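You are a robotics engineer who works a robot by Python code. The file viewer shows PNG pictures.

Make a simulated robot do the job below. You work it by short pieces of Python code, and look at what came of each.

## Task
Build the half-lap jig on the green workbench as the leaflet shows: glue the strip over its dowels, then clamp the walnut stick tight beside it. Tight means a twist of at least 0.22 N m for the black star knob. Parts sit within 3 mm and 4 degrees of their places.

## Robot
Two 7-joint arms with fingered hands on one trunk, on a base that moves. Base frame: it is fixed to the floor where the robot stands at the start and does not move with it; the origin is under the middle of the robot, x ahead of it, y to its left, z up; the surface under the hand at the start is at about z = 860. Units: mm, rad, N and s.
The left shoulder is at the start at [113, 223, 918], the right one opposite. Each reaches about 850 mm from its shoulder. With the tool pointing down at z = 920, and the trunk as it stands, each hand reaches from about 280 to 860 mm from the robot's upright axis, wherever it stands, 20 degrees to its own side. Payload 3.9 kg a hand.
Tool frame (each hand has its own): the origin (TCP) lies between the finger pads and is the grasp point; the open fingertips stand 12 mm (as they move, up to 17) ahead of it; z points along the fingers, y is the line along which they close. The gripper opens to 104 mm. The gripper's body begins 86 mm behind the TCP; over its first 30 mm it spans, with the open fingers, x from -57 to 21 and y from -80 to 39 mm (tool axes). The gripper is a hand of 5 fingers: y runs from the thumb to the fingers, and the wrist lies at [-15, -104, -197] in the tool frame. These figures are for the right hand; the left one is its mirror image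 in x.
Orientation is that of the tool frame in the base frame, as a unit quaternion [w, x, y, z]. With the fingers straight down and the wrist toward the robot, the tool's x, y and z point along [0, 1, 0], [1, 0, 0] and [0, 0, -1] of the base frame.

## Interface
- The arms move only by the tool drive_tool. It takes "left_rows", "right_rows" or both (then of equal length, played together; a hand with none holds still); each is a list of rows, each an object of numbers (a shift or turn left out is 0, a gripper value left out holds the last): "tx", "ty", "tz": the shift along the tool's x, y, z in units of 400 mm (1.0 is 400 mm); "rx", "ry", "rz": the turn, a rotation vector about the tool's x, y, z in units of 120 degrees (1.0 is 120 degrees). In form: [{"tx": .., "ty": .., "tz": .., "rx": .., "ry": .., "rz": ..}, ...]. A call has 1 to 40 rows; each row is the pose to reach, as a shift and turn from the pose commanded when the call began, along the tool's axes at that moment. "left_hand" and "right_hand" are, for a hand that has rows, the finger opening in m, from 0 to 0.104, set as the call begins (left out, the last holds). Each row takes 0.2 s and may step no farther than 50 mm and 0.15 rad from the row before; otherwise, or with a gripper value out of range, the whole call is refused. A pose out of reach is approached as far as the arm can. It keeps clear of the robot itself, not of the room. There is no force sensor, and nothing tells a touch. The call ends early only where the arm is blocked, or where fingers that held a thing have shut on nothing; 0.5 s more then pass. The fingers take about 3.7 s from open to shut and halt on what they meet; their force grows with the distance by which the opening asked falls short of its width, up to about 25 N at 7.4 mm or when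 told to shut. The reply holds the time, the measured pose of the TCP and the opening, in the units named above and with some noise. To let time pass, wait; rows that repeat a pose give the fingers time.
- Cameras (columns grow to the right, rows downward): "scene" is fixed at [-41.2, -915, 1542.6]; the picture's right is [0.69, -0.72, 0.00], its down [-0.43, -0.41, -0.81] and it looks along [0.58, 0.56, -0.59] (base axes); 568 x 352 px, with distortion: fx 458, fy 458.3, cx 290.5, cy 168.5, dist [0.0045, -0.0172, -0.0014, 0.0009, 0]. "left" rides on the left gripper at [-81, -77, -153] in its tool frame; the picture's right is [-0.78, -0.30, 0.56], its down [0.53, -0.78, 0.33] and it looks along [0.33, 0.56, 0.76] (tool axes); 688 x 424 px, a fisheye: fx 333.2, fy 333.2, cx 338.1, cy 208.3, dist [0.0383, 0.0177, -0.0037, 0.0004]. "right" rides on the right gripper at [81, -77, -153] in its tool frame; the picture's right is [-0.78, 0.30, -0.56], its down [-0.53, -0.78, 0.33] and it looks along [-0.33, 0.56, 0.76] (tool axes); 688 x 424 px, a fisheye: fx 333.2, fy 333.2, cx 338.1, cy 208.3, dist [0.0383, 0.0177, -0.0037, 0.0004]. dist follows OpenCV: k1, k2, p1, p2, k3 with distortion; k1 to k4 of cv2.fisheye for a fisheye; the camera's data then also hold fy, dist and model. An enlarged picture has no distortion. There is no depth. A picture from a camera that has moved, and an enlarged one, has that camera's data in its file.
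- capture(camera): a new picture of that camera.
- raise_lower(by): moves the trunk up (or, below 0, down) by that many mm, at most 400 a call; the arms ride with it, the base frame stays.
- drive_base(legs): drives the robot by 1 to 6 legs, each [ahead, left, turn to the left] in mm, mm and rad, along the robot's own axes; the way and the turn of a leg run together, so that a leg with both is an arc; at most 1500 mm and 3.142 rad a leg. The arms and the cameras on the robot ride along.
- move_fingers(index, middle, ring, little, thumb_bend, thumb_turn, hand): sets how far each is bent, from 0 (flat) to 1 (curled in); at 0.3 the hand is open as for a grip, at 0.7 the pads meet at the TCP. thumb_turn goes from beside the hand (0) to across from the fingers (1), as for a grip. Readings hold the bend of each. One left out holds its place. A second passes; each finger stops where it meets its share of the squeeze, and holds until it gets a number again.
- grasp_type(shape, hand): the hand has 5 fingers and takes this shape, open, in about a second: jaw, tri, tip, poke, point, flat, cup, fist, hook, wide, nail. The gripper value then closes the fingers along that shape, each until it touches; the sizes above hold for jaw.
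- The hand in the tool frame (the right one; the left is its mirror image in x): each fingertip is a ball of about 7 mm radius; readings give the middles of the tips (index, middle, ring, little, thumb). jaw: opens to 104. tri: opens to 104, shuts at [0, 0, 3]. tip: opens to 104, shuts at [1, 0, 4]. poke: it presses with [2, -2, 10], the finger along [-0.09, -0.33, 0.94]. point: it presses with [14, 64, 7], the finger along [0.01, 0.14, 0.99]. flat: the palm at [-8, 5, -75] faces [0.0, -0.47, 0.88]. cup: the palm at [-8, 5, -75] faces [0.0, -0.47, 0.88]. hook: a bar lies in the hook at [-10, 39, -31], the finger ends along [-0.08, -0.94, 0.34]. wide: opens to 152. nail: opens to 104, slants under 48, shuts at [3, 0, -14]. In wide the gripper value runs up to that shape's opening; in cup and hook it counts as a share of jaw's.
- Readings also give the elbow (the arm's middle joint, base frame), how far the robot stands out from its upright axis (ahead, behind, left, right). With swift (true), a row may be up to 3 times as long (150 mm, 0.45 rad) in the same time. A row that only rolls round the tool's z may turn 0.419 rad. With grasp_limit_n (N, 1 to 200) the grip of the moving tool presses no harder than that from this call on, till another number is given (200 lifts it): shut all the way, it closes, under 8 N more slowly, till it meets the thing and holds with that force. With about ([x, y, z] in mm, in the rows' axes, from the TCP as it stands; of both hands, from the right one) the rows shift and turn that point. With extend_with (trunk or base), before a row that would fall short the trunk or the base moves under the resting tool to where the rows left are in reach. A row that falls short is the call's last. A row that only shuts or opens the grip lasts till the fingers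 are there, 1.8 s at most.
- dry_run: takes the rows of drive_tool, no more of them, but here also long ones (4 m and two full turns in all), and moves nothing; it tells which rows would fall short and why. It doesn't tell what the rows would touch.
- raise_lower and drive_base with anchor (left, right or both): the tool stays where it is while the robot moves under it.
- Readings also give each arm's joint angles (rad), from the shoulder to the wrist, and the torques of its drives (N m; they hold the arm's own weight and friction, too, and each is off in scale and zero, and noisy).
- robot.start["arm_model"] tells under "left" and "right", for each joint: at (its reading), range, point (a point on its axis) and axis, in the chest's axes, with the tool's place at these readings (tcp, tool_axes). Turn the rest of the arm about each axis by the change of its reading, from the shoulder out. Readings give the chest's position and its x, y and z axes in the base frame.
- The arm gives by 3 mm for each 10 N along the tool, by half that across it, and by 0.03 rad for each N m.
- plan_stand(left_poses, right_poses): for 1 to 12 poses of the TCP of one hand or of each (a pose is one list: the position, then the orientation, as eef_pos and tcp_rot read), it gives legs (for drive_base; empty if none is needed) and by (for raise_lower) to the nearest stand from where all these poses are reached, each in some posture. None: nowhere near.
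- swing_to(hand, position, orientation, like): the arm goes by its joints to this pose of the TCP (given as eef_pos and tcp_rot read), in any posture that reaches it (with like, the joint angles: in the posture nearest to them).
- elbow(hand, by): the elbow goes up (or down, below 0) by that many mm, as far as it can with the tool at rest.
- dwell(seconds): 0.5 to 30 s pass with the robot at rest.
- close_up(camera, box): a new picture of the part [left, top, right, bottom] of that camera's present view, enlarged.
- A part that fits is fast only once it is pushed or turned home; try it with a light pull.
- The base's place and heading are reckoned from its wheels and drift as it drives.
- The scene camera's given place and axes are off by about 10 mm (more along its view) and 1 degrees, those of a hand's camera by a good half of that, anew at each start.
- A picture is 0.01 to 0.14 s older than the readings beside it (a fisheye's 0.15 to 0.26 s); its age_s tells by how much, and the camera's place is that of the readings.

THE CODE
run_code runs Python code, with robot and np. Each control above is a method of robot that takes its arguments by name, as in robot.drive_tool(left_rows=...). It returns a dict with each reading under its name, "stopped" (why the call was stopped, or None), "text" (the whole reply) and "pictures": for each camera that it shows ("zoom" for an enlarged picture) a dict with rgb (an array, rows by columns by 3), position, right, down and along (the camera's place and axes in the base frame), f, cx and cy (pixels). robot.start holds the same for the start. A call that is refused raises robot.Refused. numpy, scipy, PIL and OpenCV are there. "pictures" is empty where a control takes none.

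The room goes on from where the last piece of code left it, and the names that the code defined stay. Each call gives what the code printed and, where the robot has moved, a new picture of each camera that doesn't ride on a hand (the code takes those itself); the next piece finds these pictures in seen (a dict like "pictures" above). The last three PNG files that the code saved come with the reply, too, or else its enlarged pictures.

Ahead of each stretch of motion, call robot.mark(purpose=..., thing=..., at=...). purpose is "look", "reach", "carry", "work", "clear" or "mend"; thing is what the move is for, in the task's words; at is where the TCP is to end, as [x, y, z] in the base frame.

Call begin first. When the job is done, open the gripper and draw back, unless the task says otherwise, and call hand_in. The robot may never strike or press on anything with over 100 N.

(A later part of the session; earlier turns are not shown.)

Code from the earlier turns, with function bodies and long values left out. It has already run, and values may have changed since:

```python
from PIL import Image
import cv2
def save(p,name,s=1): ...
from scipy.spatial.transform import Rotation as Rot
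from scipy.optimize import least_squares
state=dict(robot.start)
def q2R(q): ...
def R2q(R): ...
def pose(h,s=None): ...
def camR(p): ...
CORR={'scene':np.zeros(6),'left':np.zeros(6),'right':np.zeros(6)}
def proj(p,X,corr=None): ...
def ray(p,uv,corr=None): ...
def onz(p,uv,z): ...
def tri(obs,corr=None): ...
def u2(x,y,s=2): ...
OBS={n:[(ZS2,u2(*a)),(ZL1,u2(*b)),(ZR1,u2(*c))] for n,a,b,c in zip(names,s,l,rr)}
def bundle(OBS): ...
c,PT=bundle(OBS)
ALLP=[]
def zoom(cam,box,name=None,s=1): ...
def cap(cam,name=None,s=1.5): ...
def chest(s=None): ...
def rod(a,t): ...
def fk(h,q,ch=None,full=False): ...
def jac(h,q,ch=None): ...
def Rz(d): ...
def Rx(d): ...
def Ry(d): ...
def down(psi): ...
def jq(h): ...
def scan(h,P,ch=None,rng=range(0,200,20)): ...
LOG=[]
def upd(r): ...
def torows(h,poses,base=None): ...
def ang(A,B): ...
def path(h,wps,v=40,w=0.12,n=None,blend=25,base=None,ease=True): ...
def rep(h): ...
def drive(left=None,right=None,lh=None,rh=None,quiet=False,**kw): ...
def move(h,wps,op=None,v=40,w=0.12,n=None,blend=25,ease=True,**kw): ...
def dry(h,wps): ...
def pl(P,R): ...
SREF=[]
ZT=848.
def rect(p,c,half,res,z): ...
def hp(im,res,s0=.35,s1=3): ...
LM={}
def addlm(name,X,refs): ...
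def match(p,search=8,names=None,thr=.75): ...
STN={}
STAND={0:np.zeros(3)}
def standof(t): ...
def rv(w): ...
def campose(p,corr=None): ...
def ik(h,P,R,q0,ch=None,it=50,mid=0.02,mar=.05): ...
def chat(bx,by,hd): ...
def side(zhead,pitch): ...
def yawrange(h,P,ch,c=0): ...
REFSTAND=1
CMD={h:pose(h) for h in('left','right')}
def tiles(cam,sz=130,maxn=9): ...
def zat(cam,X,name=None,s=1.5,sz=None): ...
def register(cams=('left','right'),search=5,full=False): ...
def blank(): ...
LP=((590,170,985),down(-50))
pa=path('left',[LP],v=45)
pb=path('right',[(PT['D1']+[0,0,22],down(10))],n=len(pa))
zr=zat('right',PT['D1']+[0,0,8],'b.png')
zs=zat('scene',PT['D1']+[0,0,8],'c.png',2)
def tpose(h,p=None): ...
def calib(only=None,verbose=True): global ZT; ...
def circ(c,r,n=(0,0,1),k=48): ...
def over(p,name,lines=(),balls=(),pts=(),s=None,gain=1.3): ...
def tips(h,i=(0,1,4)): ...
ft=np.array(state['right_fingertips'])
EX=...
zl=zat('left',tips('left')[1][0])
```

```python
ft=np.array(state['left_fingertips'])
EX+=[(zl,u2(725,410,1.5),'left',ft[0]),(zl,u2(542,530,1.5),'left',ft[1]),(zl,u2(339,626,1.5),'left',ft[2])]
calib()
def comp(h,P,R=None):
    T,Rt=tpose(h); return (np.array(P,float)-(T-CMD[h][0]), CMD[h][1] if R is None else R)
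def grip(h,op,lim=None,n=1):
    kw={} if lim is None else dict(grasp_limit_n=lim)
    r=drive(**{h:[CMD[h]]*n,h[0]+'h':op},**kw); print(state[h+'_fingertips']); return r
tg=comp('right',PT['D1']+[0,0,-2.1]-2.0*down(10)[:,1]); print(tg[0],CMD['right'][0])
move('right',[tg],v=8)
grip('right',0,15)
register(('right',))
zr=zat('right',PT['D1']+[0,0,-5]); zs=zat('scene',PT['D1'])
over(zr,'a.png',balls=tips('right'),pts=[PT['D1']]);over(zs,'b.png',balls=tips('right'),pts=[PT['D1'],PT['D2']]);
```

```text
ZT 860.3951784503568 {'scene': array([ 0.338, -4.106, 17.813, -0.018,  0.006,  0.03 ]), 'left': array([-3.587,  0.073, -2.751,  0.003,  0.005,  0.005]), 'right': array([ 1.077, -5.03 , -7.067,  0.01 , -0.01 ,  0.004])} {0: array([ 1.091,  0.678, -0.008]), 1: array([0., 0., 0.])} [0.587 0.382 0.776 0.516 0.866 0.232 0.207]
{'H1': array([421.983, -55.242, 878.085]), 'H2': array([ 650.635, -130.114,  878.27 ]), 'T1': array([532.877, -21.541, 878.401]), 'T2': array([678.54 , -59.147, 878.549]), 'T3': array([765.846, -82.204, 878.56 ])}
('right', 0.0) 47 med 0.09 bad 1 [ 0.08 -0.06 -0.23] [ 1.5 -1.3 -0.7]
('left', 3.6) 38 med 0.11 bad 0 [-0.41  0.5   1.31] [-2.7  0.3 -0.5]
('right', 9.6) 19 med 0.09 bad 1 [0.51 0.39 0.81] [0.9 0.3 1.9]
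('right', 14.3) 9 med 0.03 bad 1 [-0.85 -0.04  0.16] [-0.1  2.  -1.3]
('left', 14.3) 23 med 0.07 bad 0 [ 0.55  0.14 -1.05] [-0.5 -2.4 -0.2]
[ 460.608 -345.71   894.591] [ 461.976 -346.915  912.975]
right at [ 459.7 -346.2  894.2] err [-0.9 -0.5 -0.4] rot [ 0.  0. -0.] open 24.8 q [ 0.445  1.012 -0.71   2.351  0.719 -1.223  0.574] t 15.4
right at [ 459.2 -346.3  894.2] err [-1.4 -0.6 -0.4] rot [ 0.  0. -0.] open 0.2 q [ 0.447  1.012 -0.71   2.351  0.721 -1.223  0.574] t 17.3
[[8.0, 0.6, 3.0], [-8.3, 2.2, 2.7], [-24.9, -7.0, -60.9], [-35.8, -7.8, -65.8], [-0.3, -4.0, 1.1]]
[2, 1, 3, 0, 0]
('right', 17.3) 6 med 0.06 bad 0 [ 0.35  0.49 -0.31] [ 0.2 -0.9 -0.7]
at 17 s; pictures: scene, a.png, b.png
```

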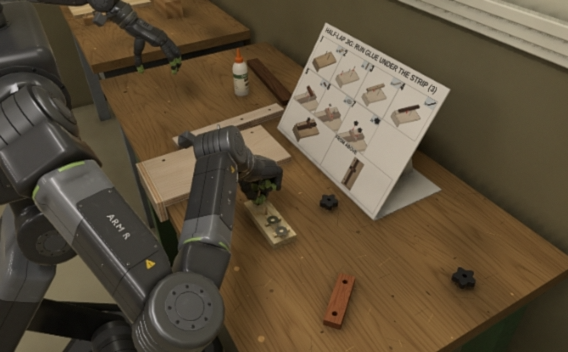

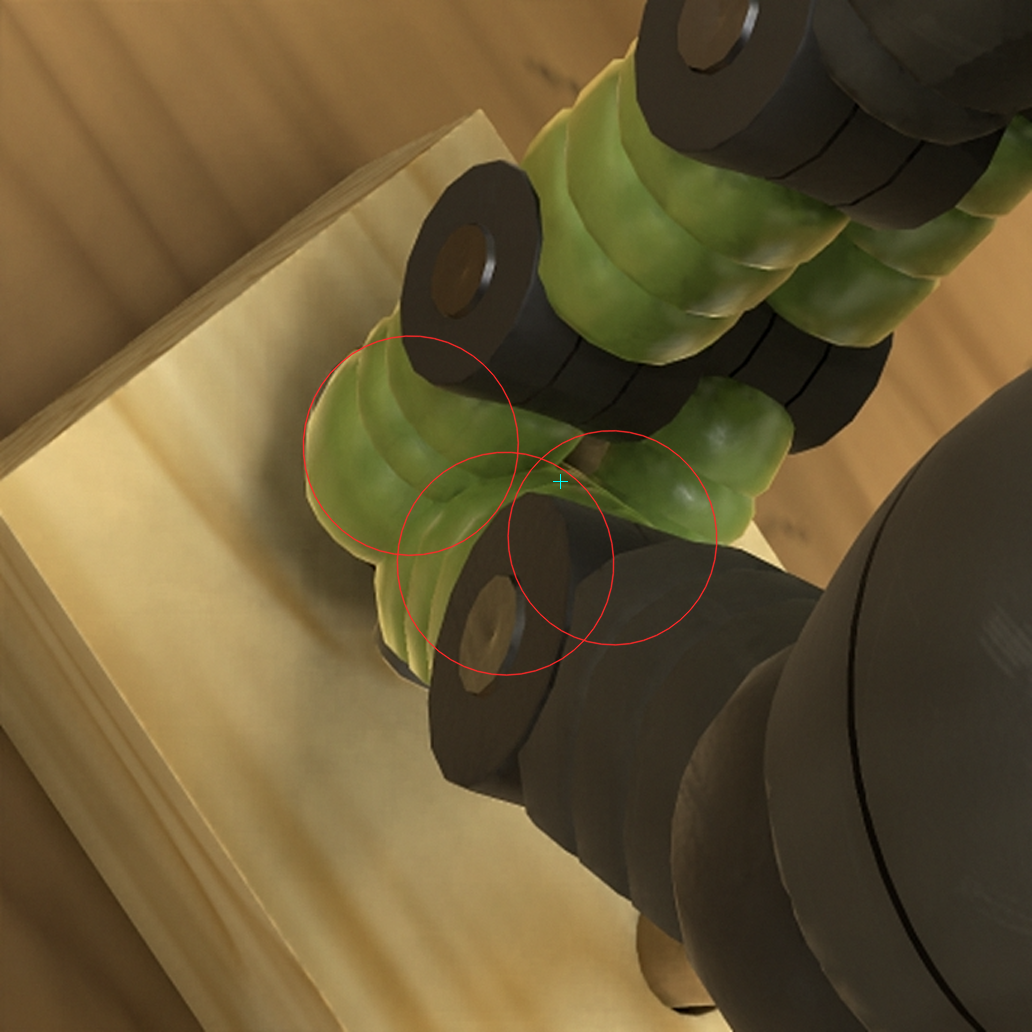

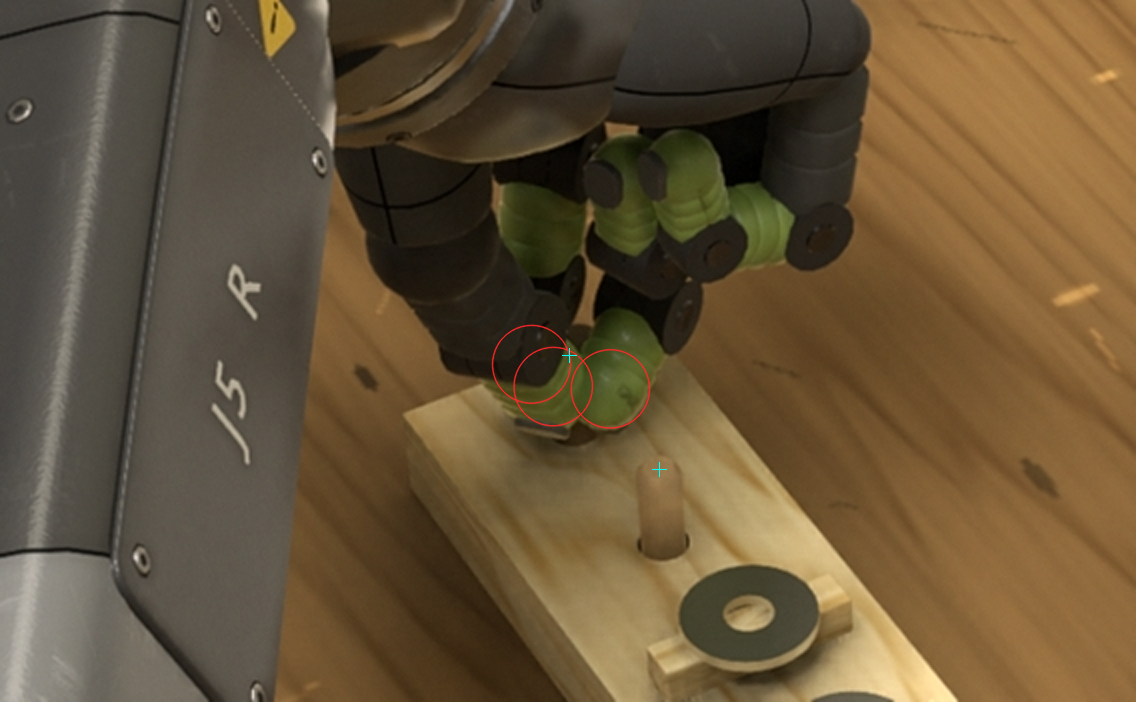

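```python
def crop(p,X,name,half=70,s=7,gain=1.8,**kw):
    uv=proj(p,np.array(X,float)); H,W=p['rgb'].shape[:2]; x=int(np.clip(uv[0]-half,0,W-2*half)); y=int(np.clip(uv[1]-half,0,H-2*half))
    q=dict(p); q['rgb']=np.asarray(p['rgb'])[y:y+2*half,x:x+2*half]; q['cx']=p['cx']-x; q['cy']=p['cy']-y
    q['im']=over(q,name,s=s,gain=gain,**kw); return q
D=PT['D1']
cs=crop(zs,D,'a.png',gain=2.5,lines=[circ(D+[0,0,-18],4.6)],pts=[D]); cr=crop(zr,D,'b.png',gain=2.5,pts=[D])
print(state['right_bend'],state['right_joint torques'],LOG[-2]['right_joint torques'])
over(zs,'c.png',pts=[PT['K_f'],PT['K_n'],PT['W1']],gain=1.6);
```

```text
[0.71, 0.72, 0.99, 1.0, 0.71, 1.0] [9.0, 6.06, 6.54, 3.27, -0.73, 0.92, 0.08] [7.69, 6.7, 5.64, 4.01, -0.26, 0.66, -0.01]
at 17 s; pictures: a.png, b.png, c.png
```

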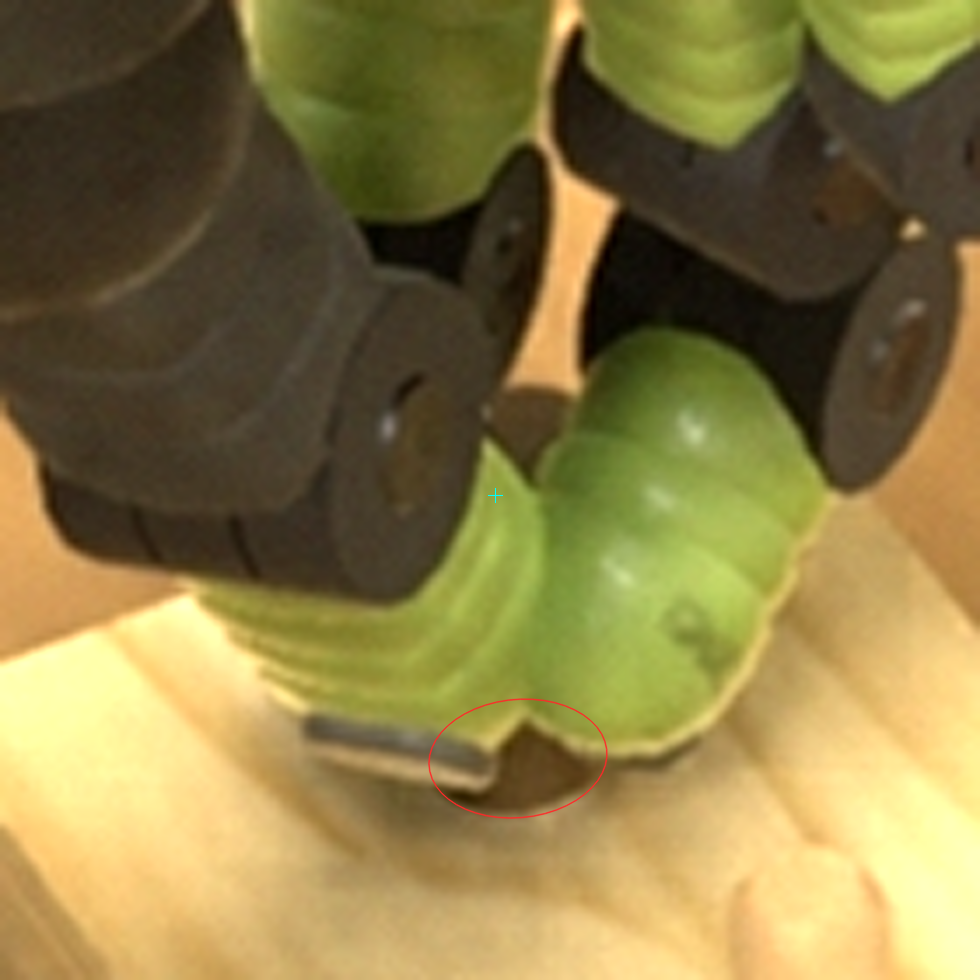

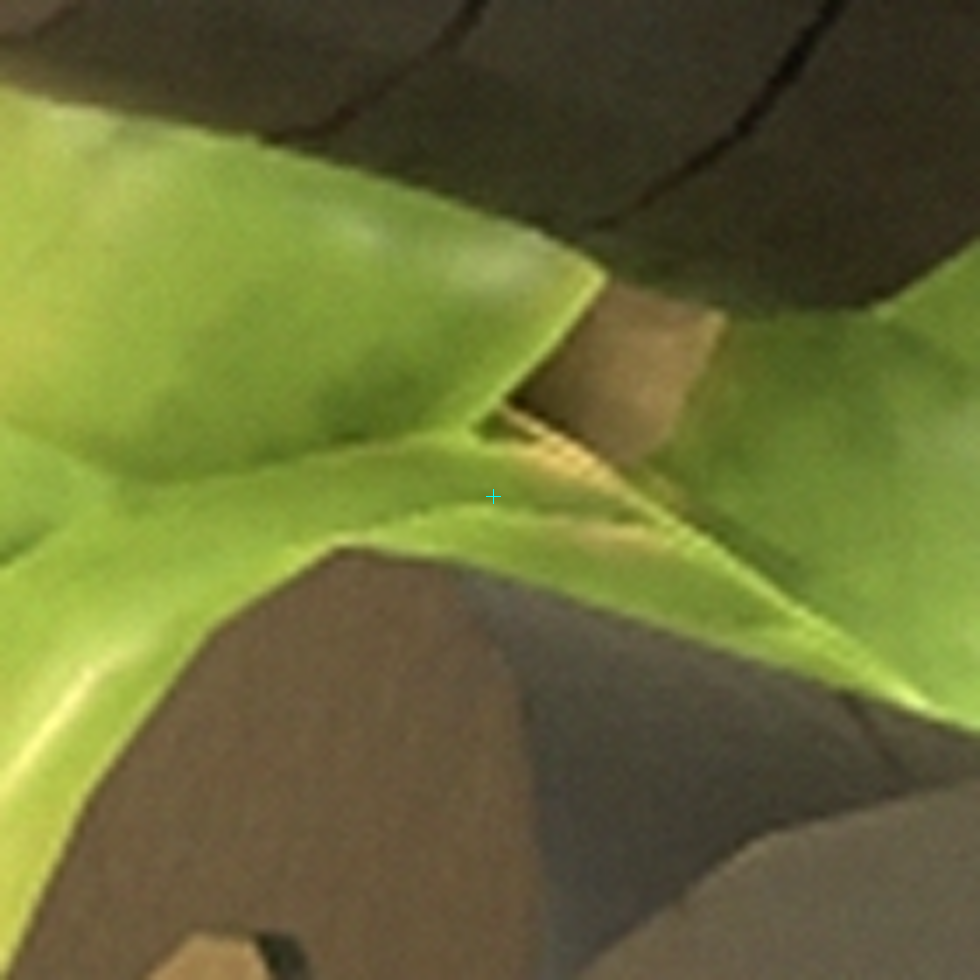

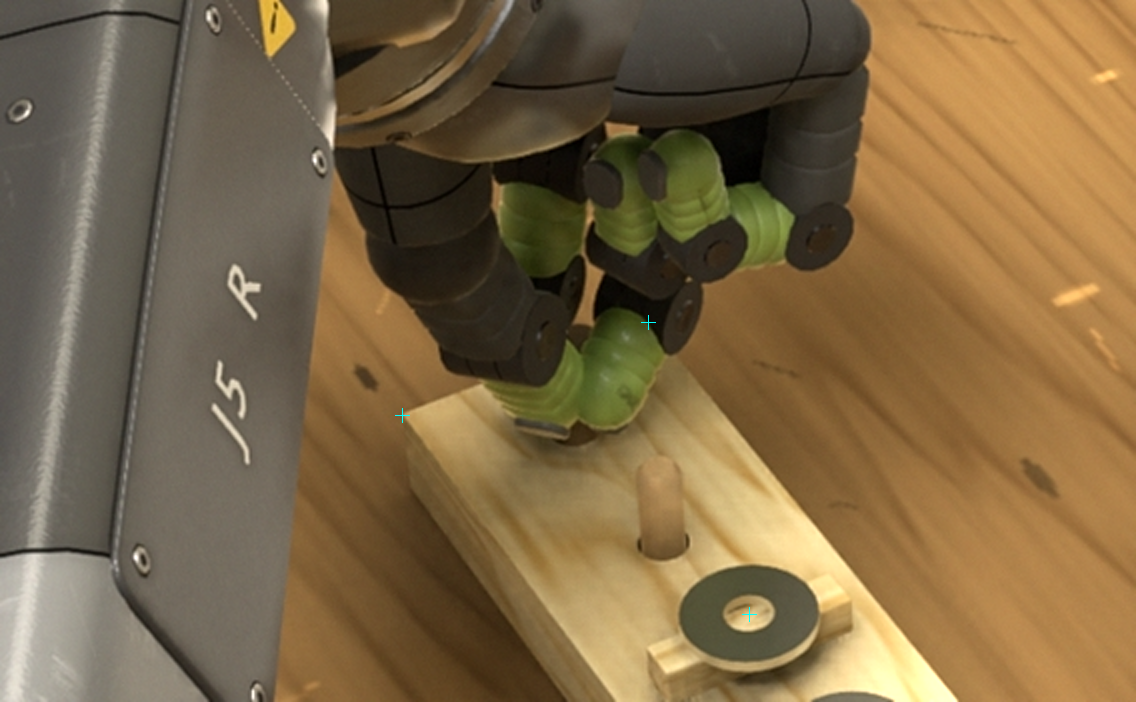

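```python
robot.mark(purpose='mend',thing='first dowel',at=[461,-346,894])
grip('right',24)
zs=zat('scene',PT['D1']); over(zs,'a.png',pts=[PT['K_f'],PT['K_n'],PT['W1'],PT['D1']],gain=1.6);
zr=zat('right',PT['D1']+[0,0,-5]); over(zr,'b.png',balls=tips('right'),pts=[PT['D1']]);
```

```text
right at [ 460.7 -344.4  894.6] err [0.1 1.3 0. ] rot [ 0.    -0.003 -0.   ] open 25.2 q [ 0.447  1.011 -0.71   2.349  0.721 -1.223  0.574] t 18.4
[[8.7, 20.2, 4.0], [-9.0, 19.3, 3.3], [-23.8, -7.2, -55.2], [-36.2, -8.2, -62.7], [0.5, -20.4, 2.7]]
at 18 s; pictures: scene, a.png, b.png
```

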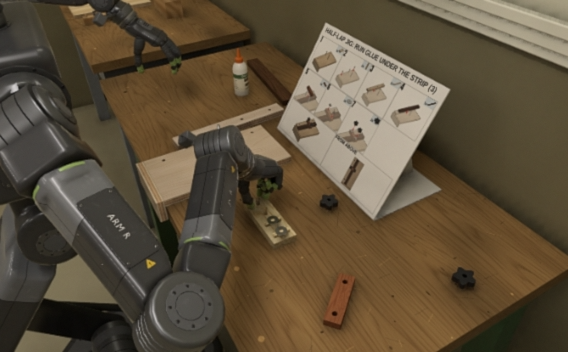

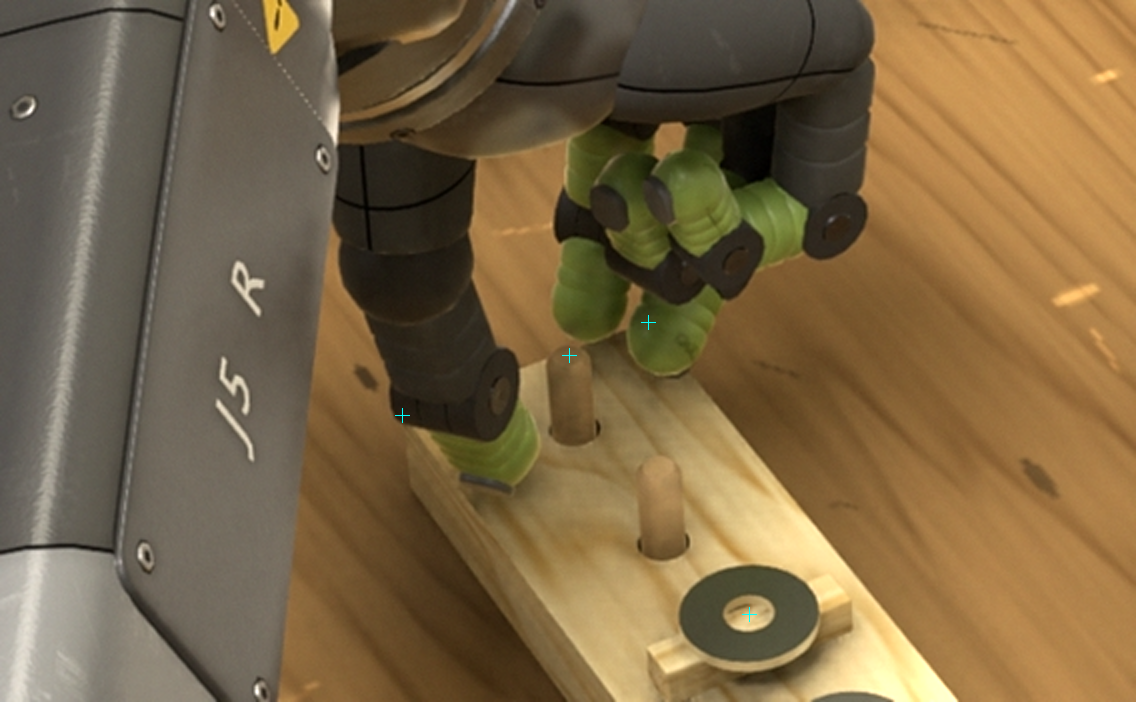

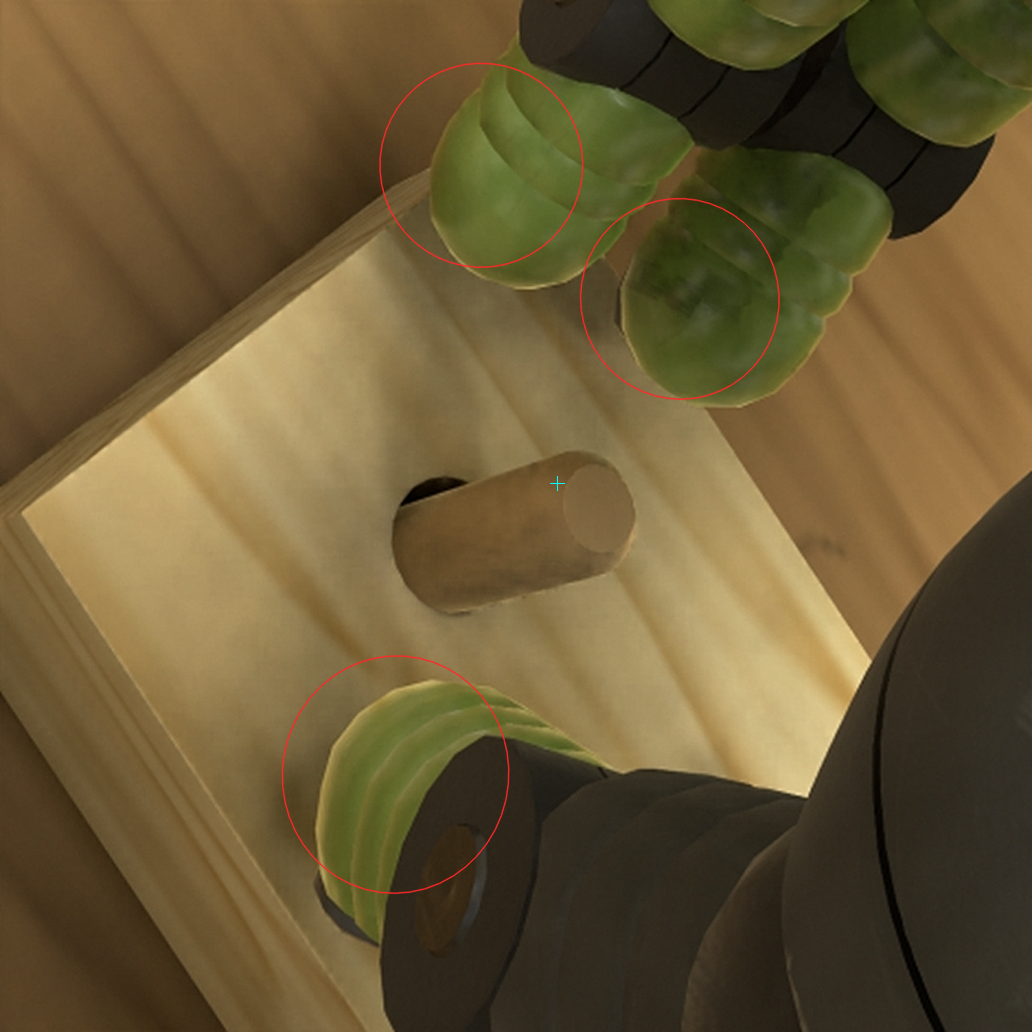

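```python
seenk=set()
for p in ALLP:
    if p['cam']=='scene': continue
    k=(p['cam'],p['t'],tuple(p['position']))
    if k in seenk: continue
    seenk.add(k); T,R=p['poses'][p['cam']]; Rc=camR(p); x=(T-p['position'])@Rc
    print(k[:2],(R.T@(p['position']-T)).round(1),(R.T@Rc)[:,2],x.round(2),p['age_s'])
print([(p['t'],p['f'],p['cx'],p['cy']) for p in ALLP if p['cam']=='right'][-8:])
zr2=zat('right',PT['D1']+[0,0,-5]); over(zr2,'b.png',balls=tips('right'),pts=[PT['D1']]); print(zr2['f'],zr2['cx'],zr2['cy'])
```

```text
('right', 0.0) [  82.8  -74.9 -152.2] [-0.336  0.557  0.759] [  1.11  36.72 185.14] 0.203
('left', 0.0) [ -80.2  -76.8 -152. ] [0.332 0.557 0.761] [ -0.52  34.15 185.12] 0.184
('right', 3.6) [  82.9  -75.7 -153.9] [-0.335  0.557  0.76 ] [  0.61  36.75 186.91] 0.185
('left', 3.6) [ -79.1  -76.5 -151.2] [0.336 0.556 0.76 ] [  0.52  33.06 184.07] 0.199
('left', 5.9) [ -81.1  -76.2 -152.3] [0.335 0.557 0.76 ] [ -0.32  35.07 185.31] 0.205
('right', 5.9) [  80.5  -76.8 -152.1] [-0.334  0.555  0.762] [  0.63  33.93 185.38] 0.19
('right', 9.6) [  82.2  -75.8 -151. ] [-0.335  0.554  0.762] [  2.1   34.88 184.62] 0.206
('left', 14.3) [ -81.2  -79.  -151.9] [0.333 0.558 0.76 ] [ -1.82  33.05 186.62] 0.201
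('right', 14.3) [  83.4  -74.3 -151.9] [-0.335  0.556  0.76 ] [  1.82  37.39 184.79] 0.187
('right', 17.3) [  82.4  -75.5 -151.5] [-0.333  0.555  0.762] [  2.25  35.83 184.8 ] 0.186
('right', 18.4) [  79.7  -75.8 -152.4] [-0.335  0.554  0.762] [ -0.51  34.01 184.86] 0.202
[(14.3, 1951.8, 369.6, -121.3), (17.3, 1600.7, 392.2, 809.4), (17.3, 1319.6, 934.3, -235.9), (17.3, 1279.0, 791.8, -336.7), (17.3, 1705.4, 231.1, 253.6), (17.3, 1429.8, 953.0, 659.8), (17.3, 1959.2, 319.3, -104.3), (18.4, 1961.7, 344.3, -104.4)]
1961.7 344.3 -104.4
at 18 s; pictures: b.png
```

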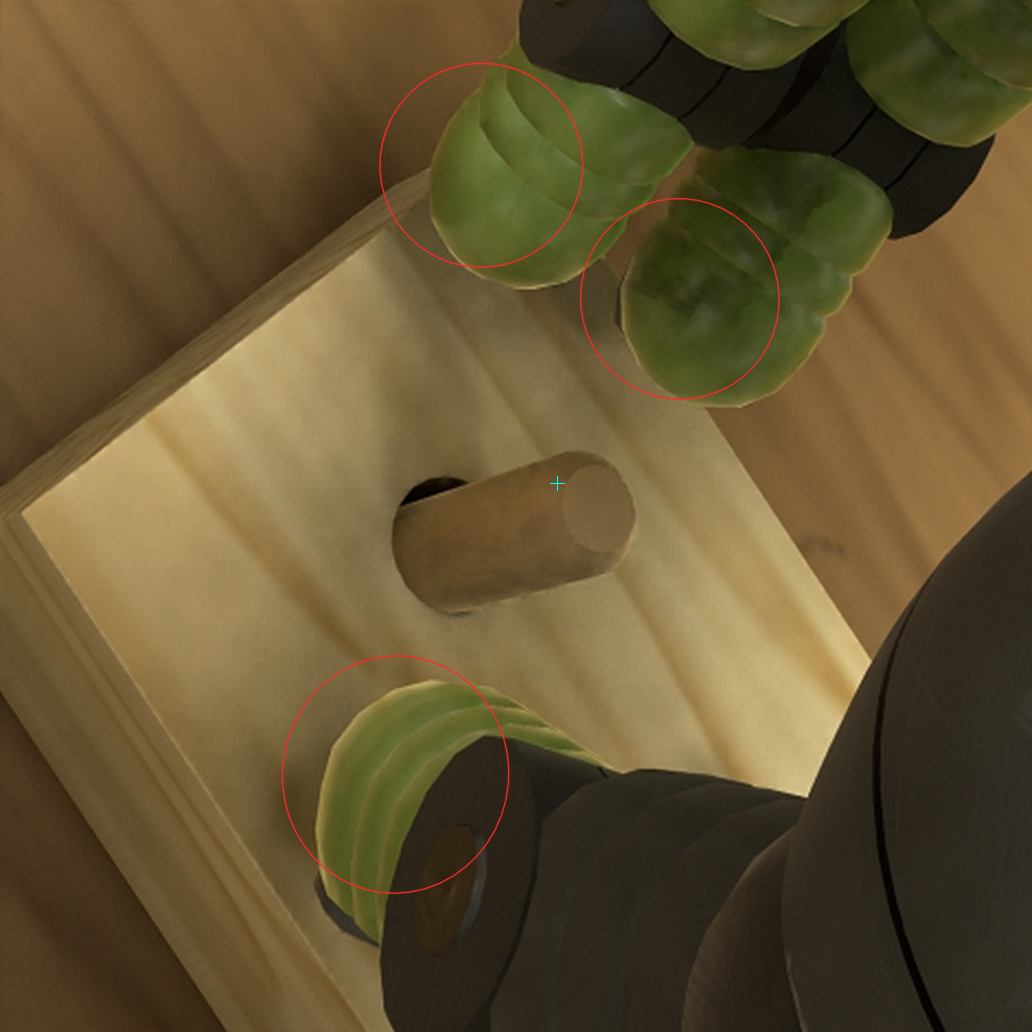

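```python
MT={'right':np.array([81,-77,-153.]),'left':np.array([-81,-77,-153.])}; MR={}
for h in MT: MR[h]=Rot.from_matrix([p['poses'][h][1].T@camR(p) for p in ALLP if p['cam']==h]).mean().as_matrix()
PRI={}
def prior(p):
    k=(p['cam'],p['t'])
    if k not in PRI:
        h=p['cam']; T,R=p['poses'][h] if 'poses' in p else pose(h); R2=camR(p)@MR[h].T; T2=np.array(p['position'])-R2@MT[h]
        PRI[k]=((T+T2)/2,Rot.from_matrix([R,R2]).mean().as_matrix(),T,T2)
    return PRI[k]
for p in ALLP:
    if p['cam']!='scene': prior(p)
def tpose(h,p=None):
    k=(h,p['t'] if p else state['time_s'])
    if k not in PRI:
        if p is None: prior(cap(h))
        elif p['cam']==h: prior(p)
        else: return p['poses'][h]
    T,R=PRI[k][:2]; s=STN.get(k)
    return (T,R) if s is None else (T+s[:3],rv(s[3:])@R)
def campose(p,corr=None):
    h=p['cam']; c=CORR[h]
    if h=='scene':
        if '_R' not in p: p['_R']=camR(p)
        R=p['_R']; C=np.array(p['position'],float)
    else:
        T,Rt=tpose(h,p); C=T+Rt@MT[h]; R=Rt@MR[h]
    return C+R@c[:3],R@rv(c[3:])
import inspect
def calib(only=None,verbose=True):
    global ZT
    ob={}
    for n,l in LM.items():
        for p,uv in l['obs'][1:]:
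            k=(p['cam'],p['t'])
            if (only is None and not l.get('fix')) or (only and k in only): ob.setdefault(k,[]).append((n,p,uv))
    ks=list(ob); ns=list(LM); fz=[n for n in ns if n[0]!='t' and not LM[n].get('fix')]; st=[s for s in STAND if s!=REFSTAND]
    if not ks: return
    D=np.array([[(LM[n]['uv'][0]-LM[n]['ref']['cx'])/LM[n]['ref']['f'],(LM[n]['uv'][1]-LM[n]['ref']['cy'])/LM[n]['ref']['f'],1] for n in ns])
    idx={k:np.array([ns.index(o[0]) for o in ob[k]]) for k in ks}; iz=[ns.index(n) for n in fz]; X0=np.array([LM[n]['X'] for n in ns])
    dd={k:np.array([[(uv[0]-p['cx'])/p['f'],(uv[1]-p['cy'])/p['f'],1] for n,p,uv in ob[k]]) for k in ks}
    for k in ks: dd[k]/=np.linalg.norm(dd[k],axis=1)[:,None]
    sg=np.array([8,8,15,.015,.015,.015]+[4,4,6,.008,.008,.008]*2)
    g0=np.r_[CORR['scene'],CORR['left'],CORR['right'],ZT,[LM[n]['X'][2] for n in fz],np.ravel([STAND[s] for s in st])]
    def f(x,ret=False):
        g=g0 if only else x[6*len(ks):]; r=[]; X=X0; E={'ex':[]}
        for i,k in enumerate(ks): STN[k]=x[6*i:6*i+6]
        if not only:
            CORR.update(scene=g[:6],left=g[6:12],right=g[12:18]); z=np.full(len(ns),g[18]); z[iz]=g[19:19+len(fz)]
            r=[g[:18]/sg,(z[iz]-g0[19:19+len(fz)])/20]
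            for i,s in enumerate(st): STAND[s]=g[19+len(fz)+3*i:][:3]; r.append(STAND[s]/[20,20,.03])
            C,R=campose(SREF[0]); d=D@R.T; X=C+d*((z-C[2])/d[:,2])[:,None]
            for p,uv,h,xt in EX:
                T,R=tpose(h,p); C,d=ray(p,uv); e=np.cross(T+R@xt-C,d); r.append(e/.45); E['ex'].append(np.linalg.norm(e))
        for k in ks:
            C,R=campose(ob[k][0][1]); e=np.cross(X[idx[k]]-C,dd[k]@R.T); en=np.linalg.norm(e,axis=1); E[k]=en
            u=en/.12; r.append((e/.12*np.sqrt(np.log1p(u*u/4)*4/(u*u+1e-12))[:,None]).ravel()); r.append(STN[k]/[.7,.7,.7,.002,.002,.002])
        return (X,E,g[18]) if ret else np.concatenate(r)
    x0=np.concatenate([STN.get(k,np.zeros(6)) for k in ks]+([] if only else [g0]))
    o=least_squares(f,x0,x_scale='jac',max_nfev=150); X,E,ZT=f(o.x,True)
    if not only:
        for n,x in zip(ns,X):
            l=LM[n]; l['X']=onz(l['ref'],l['uv'],ZT+l['dz']) if l.get('fix') else x
        for n in OBS: PT[n],e=tri(OBS[n])
    if verbose:
        if not only: print('ZT',ZT,CORR,STAND,np.array(E['ex'])); print({n:LM[n]['X'] for n in fz})
        for k in ks[-(12 if not only else 5):]: print(k,len(E[k]),'med %.2f'%np.median(E[k]),'bad',(E[k]>.6).sum(),'vs tcp',(PRI[k][0]+STN[k][:3]-PRI[k][2]).round(1),'vs cam',(PRI[k][0]+STN[k][:3]-PRI[k][3]).round(1),(STN[k][3:]*1000).round(1))
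register(('right',))
ft=np.array(state['right_fingertips'])
EX+=[(zr,u2(524,196,1.5),'right',ft[0]),(zr,u2(717,313,1.5),'right',ft[1]),(zs,u2(589,303),'right',ft[0]),(zs,u2(665,337),'right',ft[1])]
calib()
print(tpose('right')[0]-CMD['right'][0])
over(zr,'b.png',balls=tips('right'),pts=[PT['D1']]);
```

```text
[2, 1, 3, 0, 0]
('right', 18.4) 6 med 0.05 bad 0 vs tcp [ 0.9  1.4 -2.4] vs cam [-0.1  2.5 -1.6] [0.6 0.6 0.8]
ZT 860.2988838109706 {'scene': array([ 1.308, -4.939, 22.665, -0.018,  0.004,  0.029]), 'left': array([-2.469,  1.469, -0.925,  0.004,  0.006,  0.006]), 'right': array([-0.638, -6.991, -4.844,  0.011, -0.01 ,  0.004])} {0: array([-0.,  0., -0.]), 1: array([0., 0., 0.])} [0.829 1.129 0.453 0.629 0.454 0.354 0.776 0.553 1.36  0.354 0.413]
{'H1': array([422.598, -54.554, 877.929]), 'H2': array([ 650.697, -128.707,  878.108]), 'T1': array([533.09 , -20.695, 878.224]), 'T2': array([678.378, -57.883, 878.372]), 'T3': array([765.458, -80.688, 878.386])}
('right', 3.6) 84 med 0.08 bad 0 vs tcp [-0.2 -0.2  1. ] vs cam [-1.7 -1.9 -0.1] [-2.3 -0.5 -6.1]
('left', 5.9) 59 med 0.08 bad 1 vs tcp [ 0.7  1.4 -1.3] vs cam [-0.2  1.5 -0.7] [2.7 1.6 3.8]
('right', 5.9) 77 med 0.08 bad 3 vs tcp [ 0.  -0.1 -1.3] vs cam [-0.   0.2 -0.3] [ 0.9 -0.2  3.1]
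('left', 0.0) 19 med 0.07 bad 0 vs tcp [ 1.3 -2.6 -0.3] vs cam [ 1.1 -3.1  0.8] [-0.9 -0.2 -4.3]
('right', 0.0) 47 med 0.09 bad 1 vs tcp [ 0.2 -0.7 -0.3] vs cam [-2.1 -2.3  0.3] [ 0.4 -1.4 -6.1]
('left', 3.6) 38 med 0.10 bad 0 vs tcp [ 0.8  0.8 -0.1] vs cam [ 0.6 -1.5  1.6] [-2.1  0.6 -4.3]
('right', 9.6) 19 med 0.09 bad 1 vs tcp [ 0.6  1.2 -0.2] vs cam [-0.  -0.1  1.9] [0.6 1.7 3.4]
('right', 14.3) 9 med 0.05 bad 1 vs tcp [ 0.8  2.  -0. ] vs cam [-1.6 -0.8  1. ] [0.5 0.1 1.4]
('left', 14.3) 23 med 0.08 bad 0 vs tcp [-1.1  1.3 -0.8] vs cam [0.5 0.1 0.3] [-1.5 -2.2  3.2]
('right', 17.3) 6 med 0.06 bad 0 vs tcp [ 0.9  2.  -0.9] vs cam [-0.2 -0.1  0.8] [ 0.1 -0.7  1.8]
('right', 18.4) 6 med 0.04 bad 0 vs tcp [ 0.3  0.8 -1.1] vs cam [-0.7  1.9 -0.3] [0.2 1.  2.8]
[ 0.424  2.132 -1.087]
at 18 s; pictures: b.png
```

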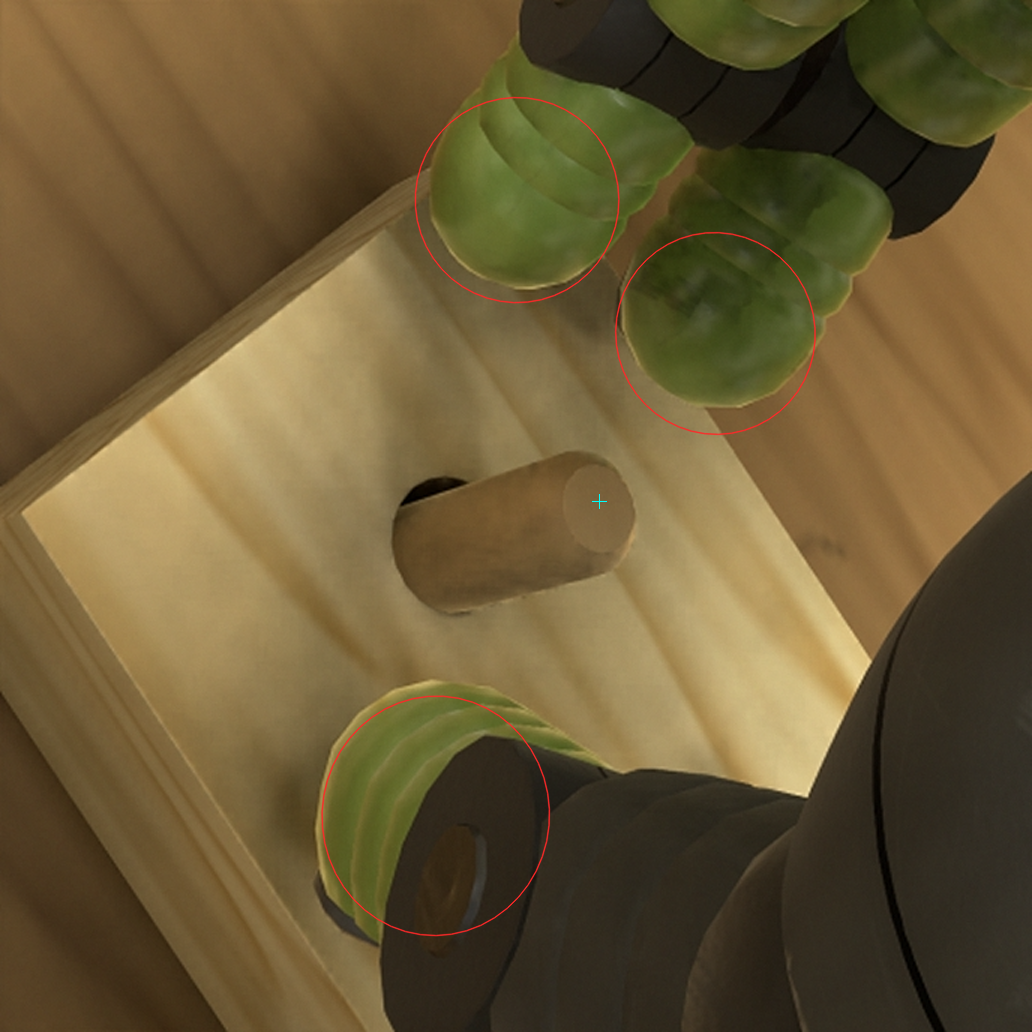

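```python
def tpose(h,p=None):
    k=(h,p['t'] if p else state['time_s'])
    if k not in PRI:
        if p is None: prior(cap(h))
        elif p['cam']==h: prior(p)
        else: return p['poses'][h]
    T,R=PRI[k][:2]; s=STN.get(k)
    if s is not None: T,R=T+s[:3],rv(s[3:])@R
    st=standof(k[1])
    if st!=REFSTAND:
        b=STAND[st]; D=rv(np.array([0,0,b[2]])); T,R=D@T+[b[0],b[1],0],D@R
    return T,R
calib()
print(tpose('right')[0]-CMD['right'][0])
D1,e=tri([(zr,u2(599,508,1.5)),(zs,u2(569,356))]); print(D1,e,PT['D1'])
move('right',[(CMD['right'][0]+[0,0,12],down(10))],v=15)
r=upd(robot.grasp_type(shape='tip',hand='right')); print(state['right_fingertips'])
```

```text
ZT 860.0481765900722 {'scene': array([ 1.155, -4.418, 22.608, -0.018,  0.005,  0.029]), 'left': array([-2.527,  1.25 , -0.247,  0.002,  0.005,  0.004]), 'right': array([-0.613, -6.845, -4.489,  0.012, -0.01 ,  0.003])} {0: array([ 2.024,  0.898, -0.008]), 1: array([0., 0., 0.])} [0.793 1.029 0.249 0.79  0.634 0.164 0.55  0.568 1.451 0.203 0.237]
{'H1': array([423.158, -55.357, 877.679]), 'H2': array([ 651.125, -129.769,  877.862]), 'T1': array([533.668, -21.637, 877.978]), 'T2': array([678.885, -58.99 , 878.128]), 'T3': array([765.923, -81.892, 878.141])}
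('right', 3.6) 84 med 0.08 bad 0 vs tcp [0.8 0.9 0.9] vs cam [-0.7 -0.8 -0.2] [-2.3 -0.4 -0.4]
('left', 5.9) 59 med 0.08 bad 1 vs tcp [ 0.5  0.1 -1.2] vs cam [-0.3  0.3 -0.6] [ 2.5  1.5 -0.1]
('right', 5.9) 77 med 0.08 bad 3 vs tcp [-0.1 -0.5 -1.4] vs cam [-0.2 -0.2 -0.4] [ 1.  -0.   0.6]
('left', 0.0) 19 med 0.08 bad 0 vs tcp [ 0.3 -0.8 -0.2] vs cam [ 0.1 -1.3  1. ] [-0.7  0.   0. ]
('right', 0.0) 47 med 0.09 bad 1 vs tcp [ 1.2  0.4 -0.3] vs cam [-1.1 -1.1  0.2] [ 0.5 -1.3 -0.3]
('left', 3.6) 38 med 0.10 bad 0 vs tcp [-0.1  2.5 -0. ] vs cam [-0.4  0.2  1.7] [-1.9  0.8  0. ]
('right', 9.6) 19 med 0.10 bad 1 vs tcp [ 0.6  0.4 -0.2] vs cam [-0.1 -0.8  1.9] [0.6 1.8 0.9]
('right', 14.3) 9 med 0.05 bad 1 vs tcp [ 0.8  1.2 -0.1] vs cam [-1.6 -1.5  0.9] [ 0.5 -0.1 -0.8]
('left', 14.3) 23 med 0.08 bad 0 vs tcp [-0.8  0.2 -0.7] vs cam [ 0.8 -0.9  0.4] [-1.8 -2.2 -0.7]
('right', 17.3) 6 med 0.06 bad 0 vs tcp [ 0.9  1.2 -1. ] vs cam [-0.3 -0.8  0.8] [-0.1 -0.8 -0.4]
('right', 18.4) 6 med 0.04 bad 0 vs tcp [ 0.3  0.1 -1.2] vs cam [-0.7  1.2 -0.4] [0.2 0.8 0.6]
[ 0.408  1.376 -1.165]
[ 461.829 -345.369  895.836] [0.09, 0.09] [ 462.177 -345.126  895.809]
right at [ 460.3 -344.8  906. ] err [-0.3  0.9 -0.6] rot [ 0.    -0.003 -0.   ] open 25.9 q [ 0.475  1.014 -0.696  2.368  0.752 -1.258  0.579] t 19.0
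[[1.9, 57.5, 2.8], [-8.9, -4.1, -43.3], [-23.8, -7.2, -55.2], [-36.2, -8.2, -62.7], [0.1, -58.8, 2.0]]
at 20 s; pictures: scene
```

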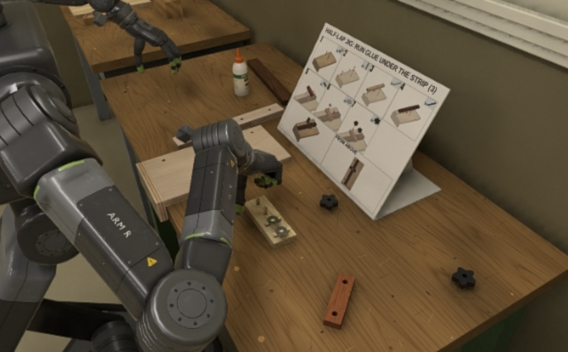

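```python
robot.mark(purpose='reach',thing='first dowel',at=[462,-346,894])
R=down(10); P=D1+[0,0,-2.1]-0.7*R[:,0]-np.array([.4,1.4,-1.1])
move('right',[(P,R)],op=17,n=12)
print(state['right_fingertips'])
register(('right',)); T,Rt=tpose('right'); print('dowel in tool',Rt.T@(D1-T))
zs=zat('scene',D1); over(zs,'a.png',balls=tips('right',(0,4)),pts=[D1],gain=1.6);
zr=zat('right',D1+[0,0,-5]); over(zr,'b.png',balls=tips('right',(0,4)),pts=[D1],lines=[[t[0] for t in tips('right',(0,4))]]);
```

```text
right at [ 460.9 -346.3  896.2] err [-0.7  1.2  1.4] rot [ 0.002 -0.001 -0.   ] open 18.0 q [ 0.45   1.016 -0.705  2.347  0.731 -1.222  0.569] t 23.9
[[0.2, 15.8, 4.0], [-8.1, -2.4, -47.4], [-23.8, -7.2, -55.2], [-36.2, -8.2, -62.7], [-0.2, -16.4, 2.6]]
[3, 2, 0, 0, 3]
('right', 23.9) 8 med 0.03 bad 0 vs tcp [ 0.4 -0.2 -0.6] vs cam [-1.1 -0.7  0.7] [ 0.   1.  -0.1]
dowel in tool [ 1.018  0.665 -0.277]
at 24 s; pictures: scene, a.png, b.png
```

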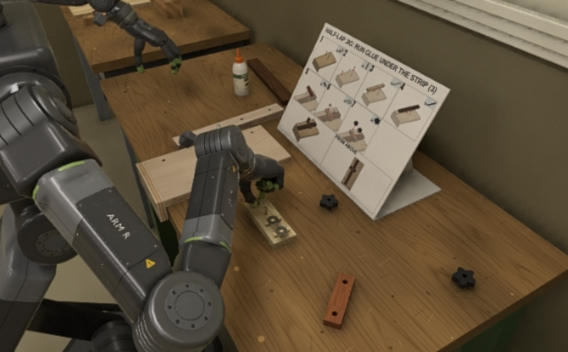

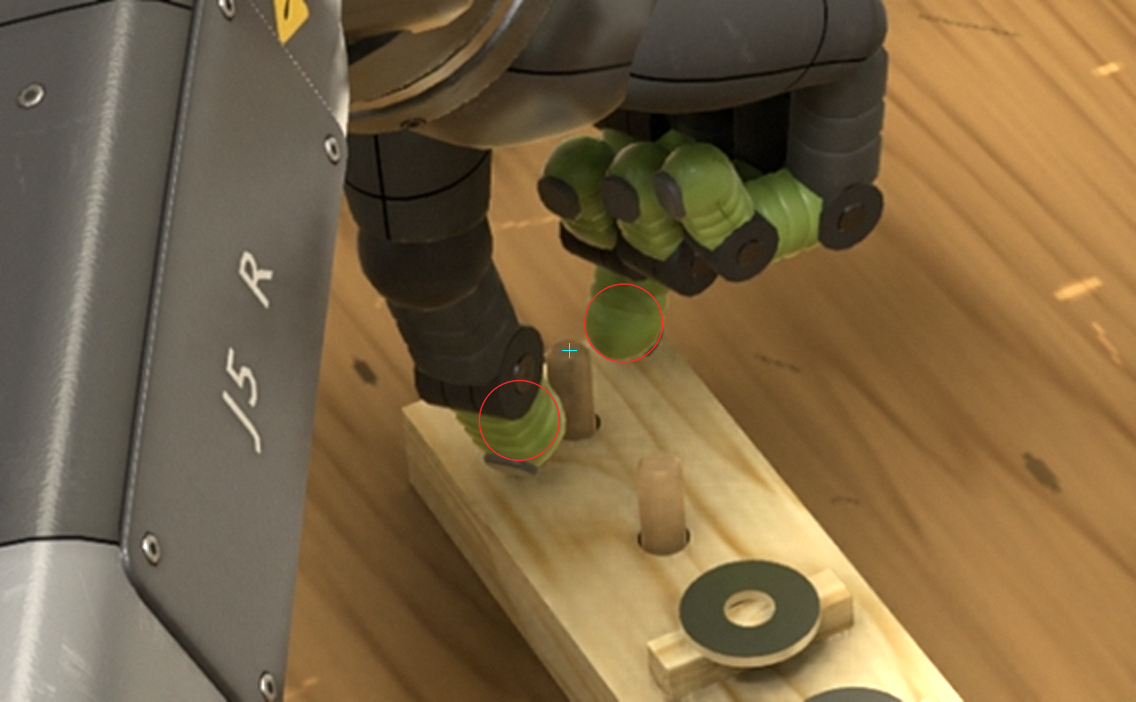

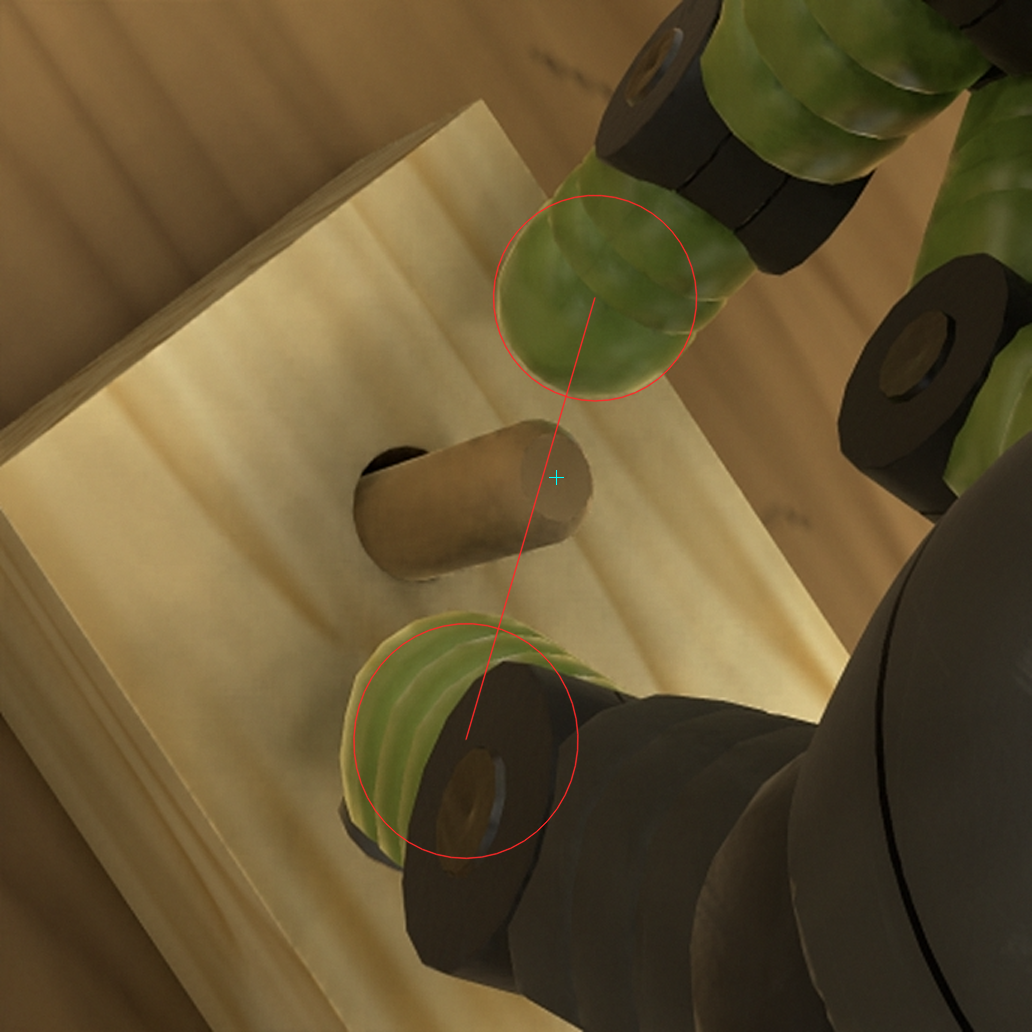

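```python
move('right',[(CMD['right'][0]+R@[.7,.3,2.2],R)],n=1)
grip('right',0,7)
def look(X,cams=('right','scene'),h='right',reg=('right',),**kw):
    if reg: register(reg)
    out=[]
    for c,nm in zip(cams,'abc'):
        p=zat(c,X); over(p,nm+'.png',**kw); out.append(p)
    return out
register(('right',)); T,Rt=tpose('right'); print('dowel in tool',Rt.T@(D1-T))
zr,zs=look(D1+[0,0,-5],reg=None,balls=tips('right',(0,4)),pts=[D1])
```

```text
right at [ 462.6 -345.7  894.2] err [0.9 1.  1.6] rot [ 0.002 -0.001 -0.   ] open 18.0 q [ 0.443  1.014 -0.707  2.346  0.723 -1.218  0.569] t 24.4
right at [ 462.6 -345.8  894.2] err [0.9 0.9 1.6] rot [ 0.002 -0.001 -0.   ] open 7.0 q [ 0.443  1.014 -0.707  2.346  0.723 -1.218  0.569] t 25.9
[[1.0, 10.3, 3.9], [-9.0, -2.1, -51.9], [-25.0, -6.8, -60.4], [-36.0, -7.1, -65.9], [-0.2, -9.8, 3.3]]
[2, 2, 0, 0, 3]
('right', 25.9) 7 med 0.02 bad 0 vs tcp [-1.7 -0.1 -1.4] vs cam [-1.2  0.3  1. ] [0.1 1.3 0.5]
dowel in tool [ 0.334  0.961 -3.019]
at 26 s; pictures: scene, a.png, b.png
```

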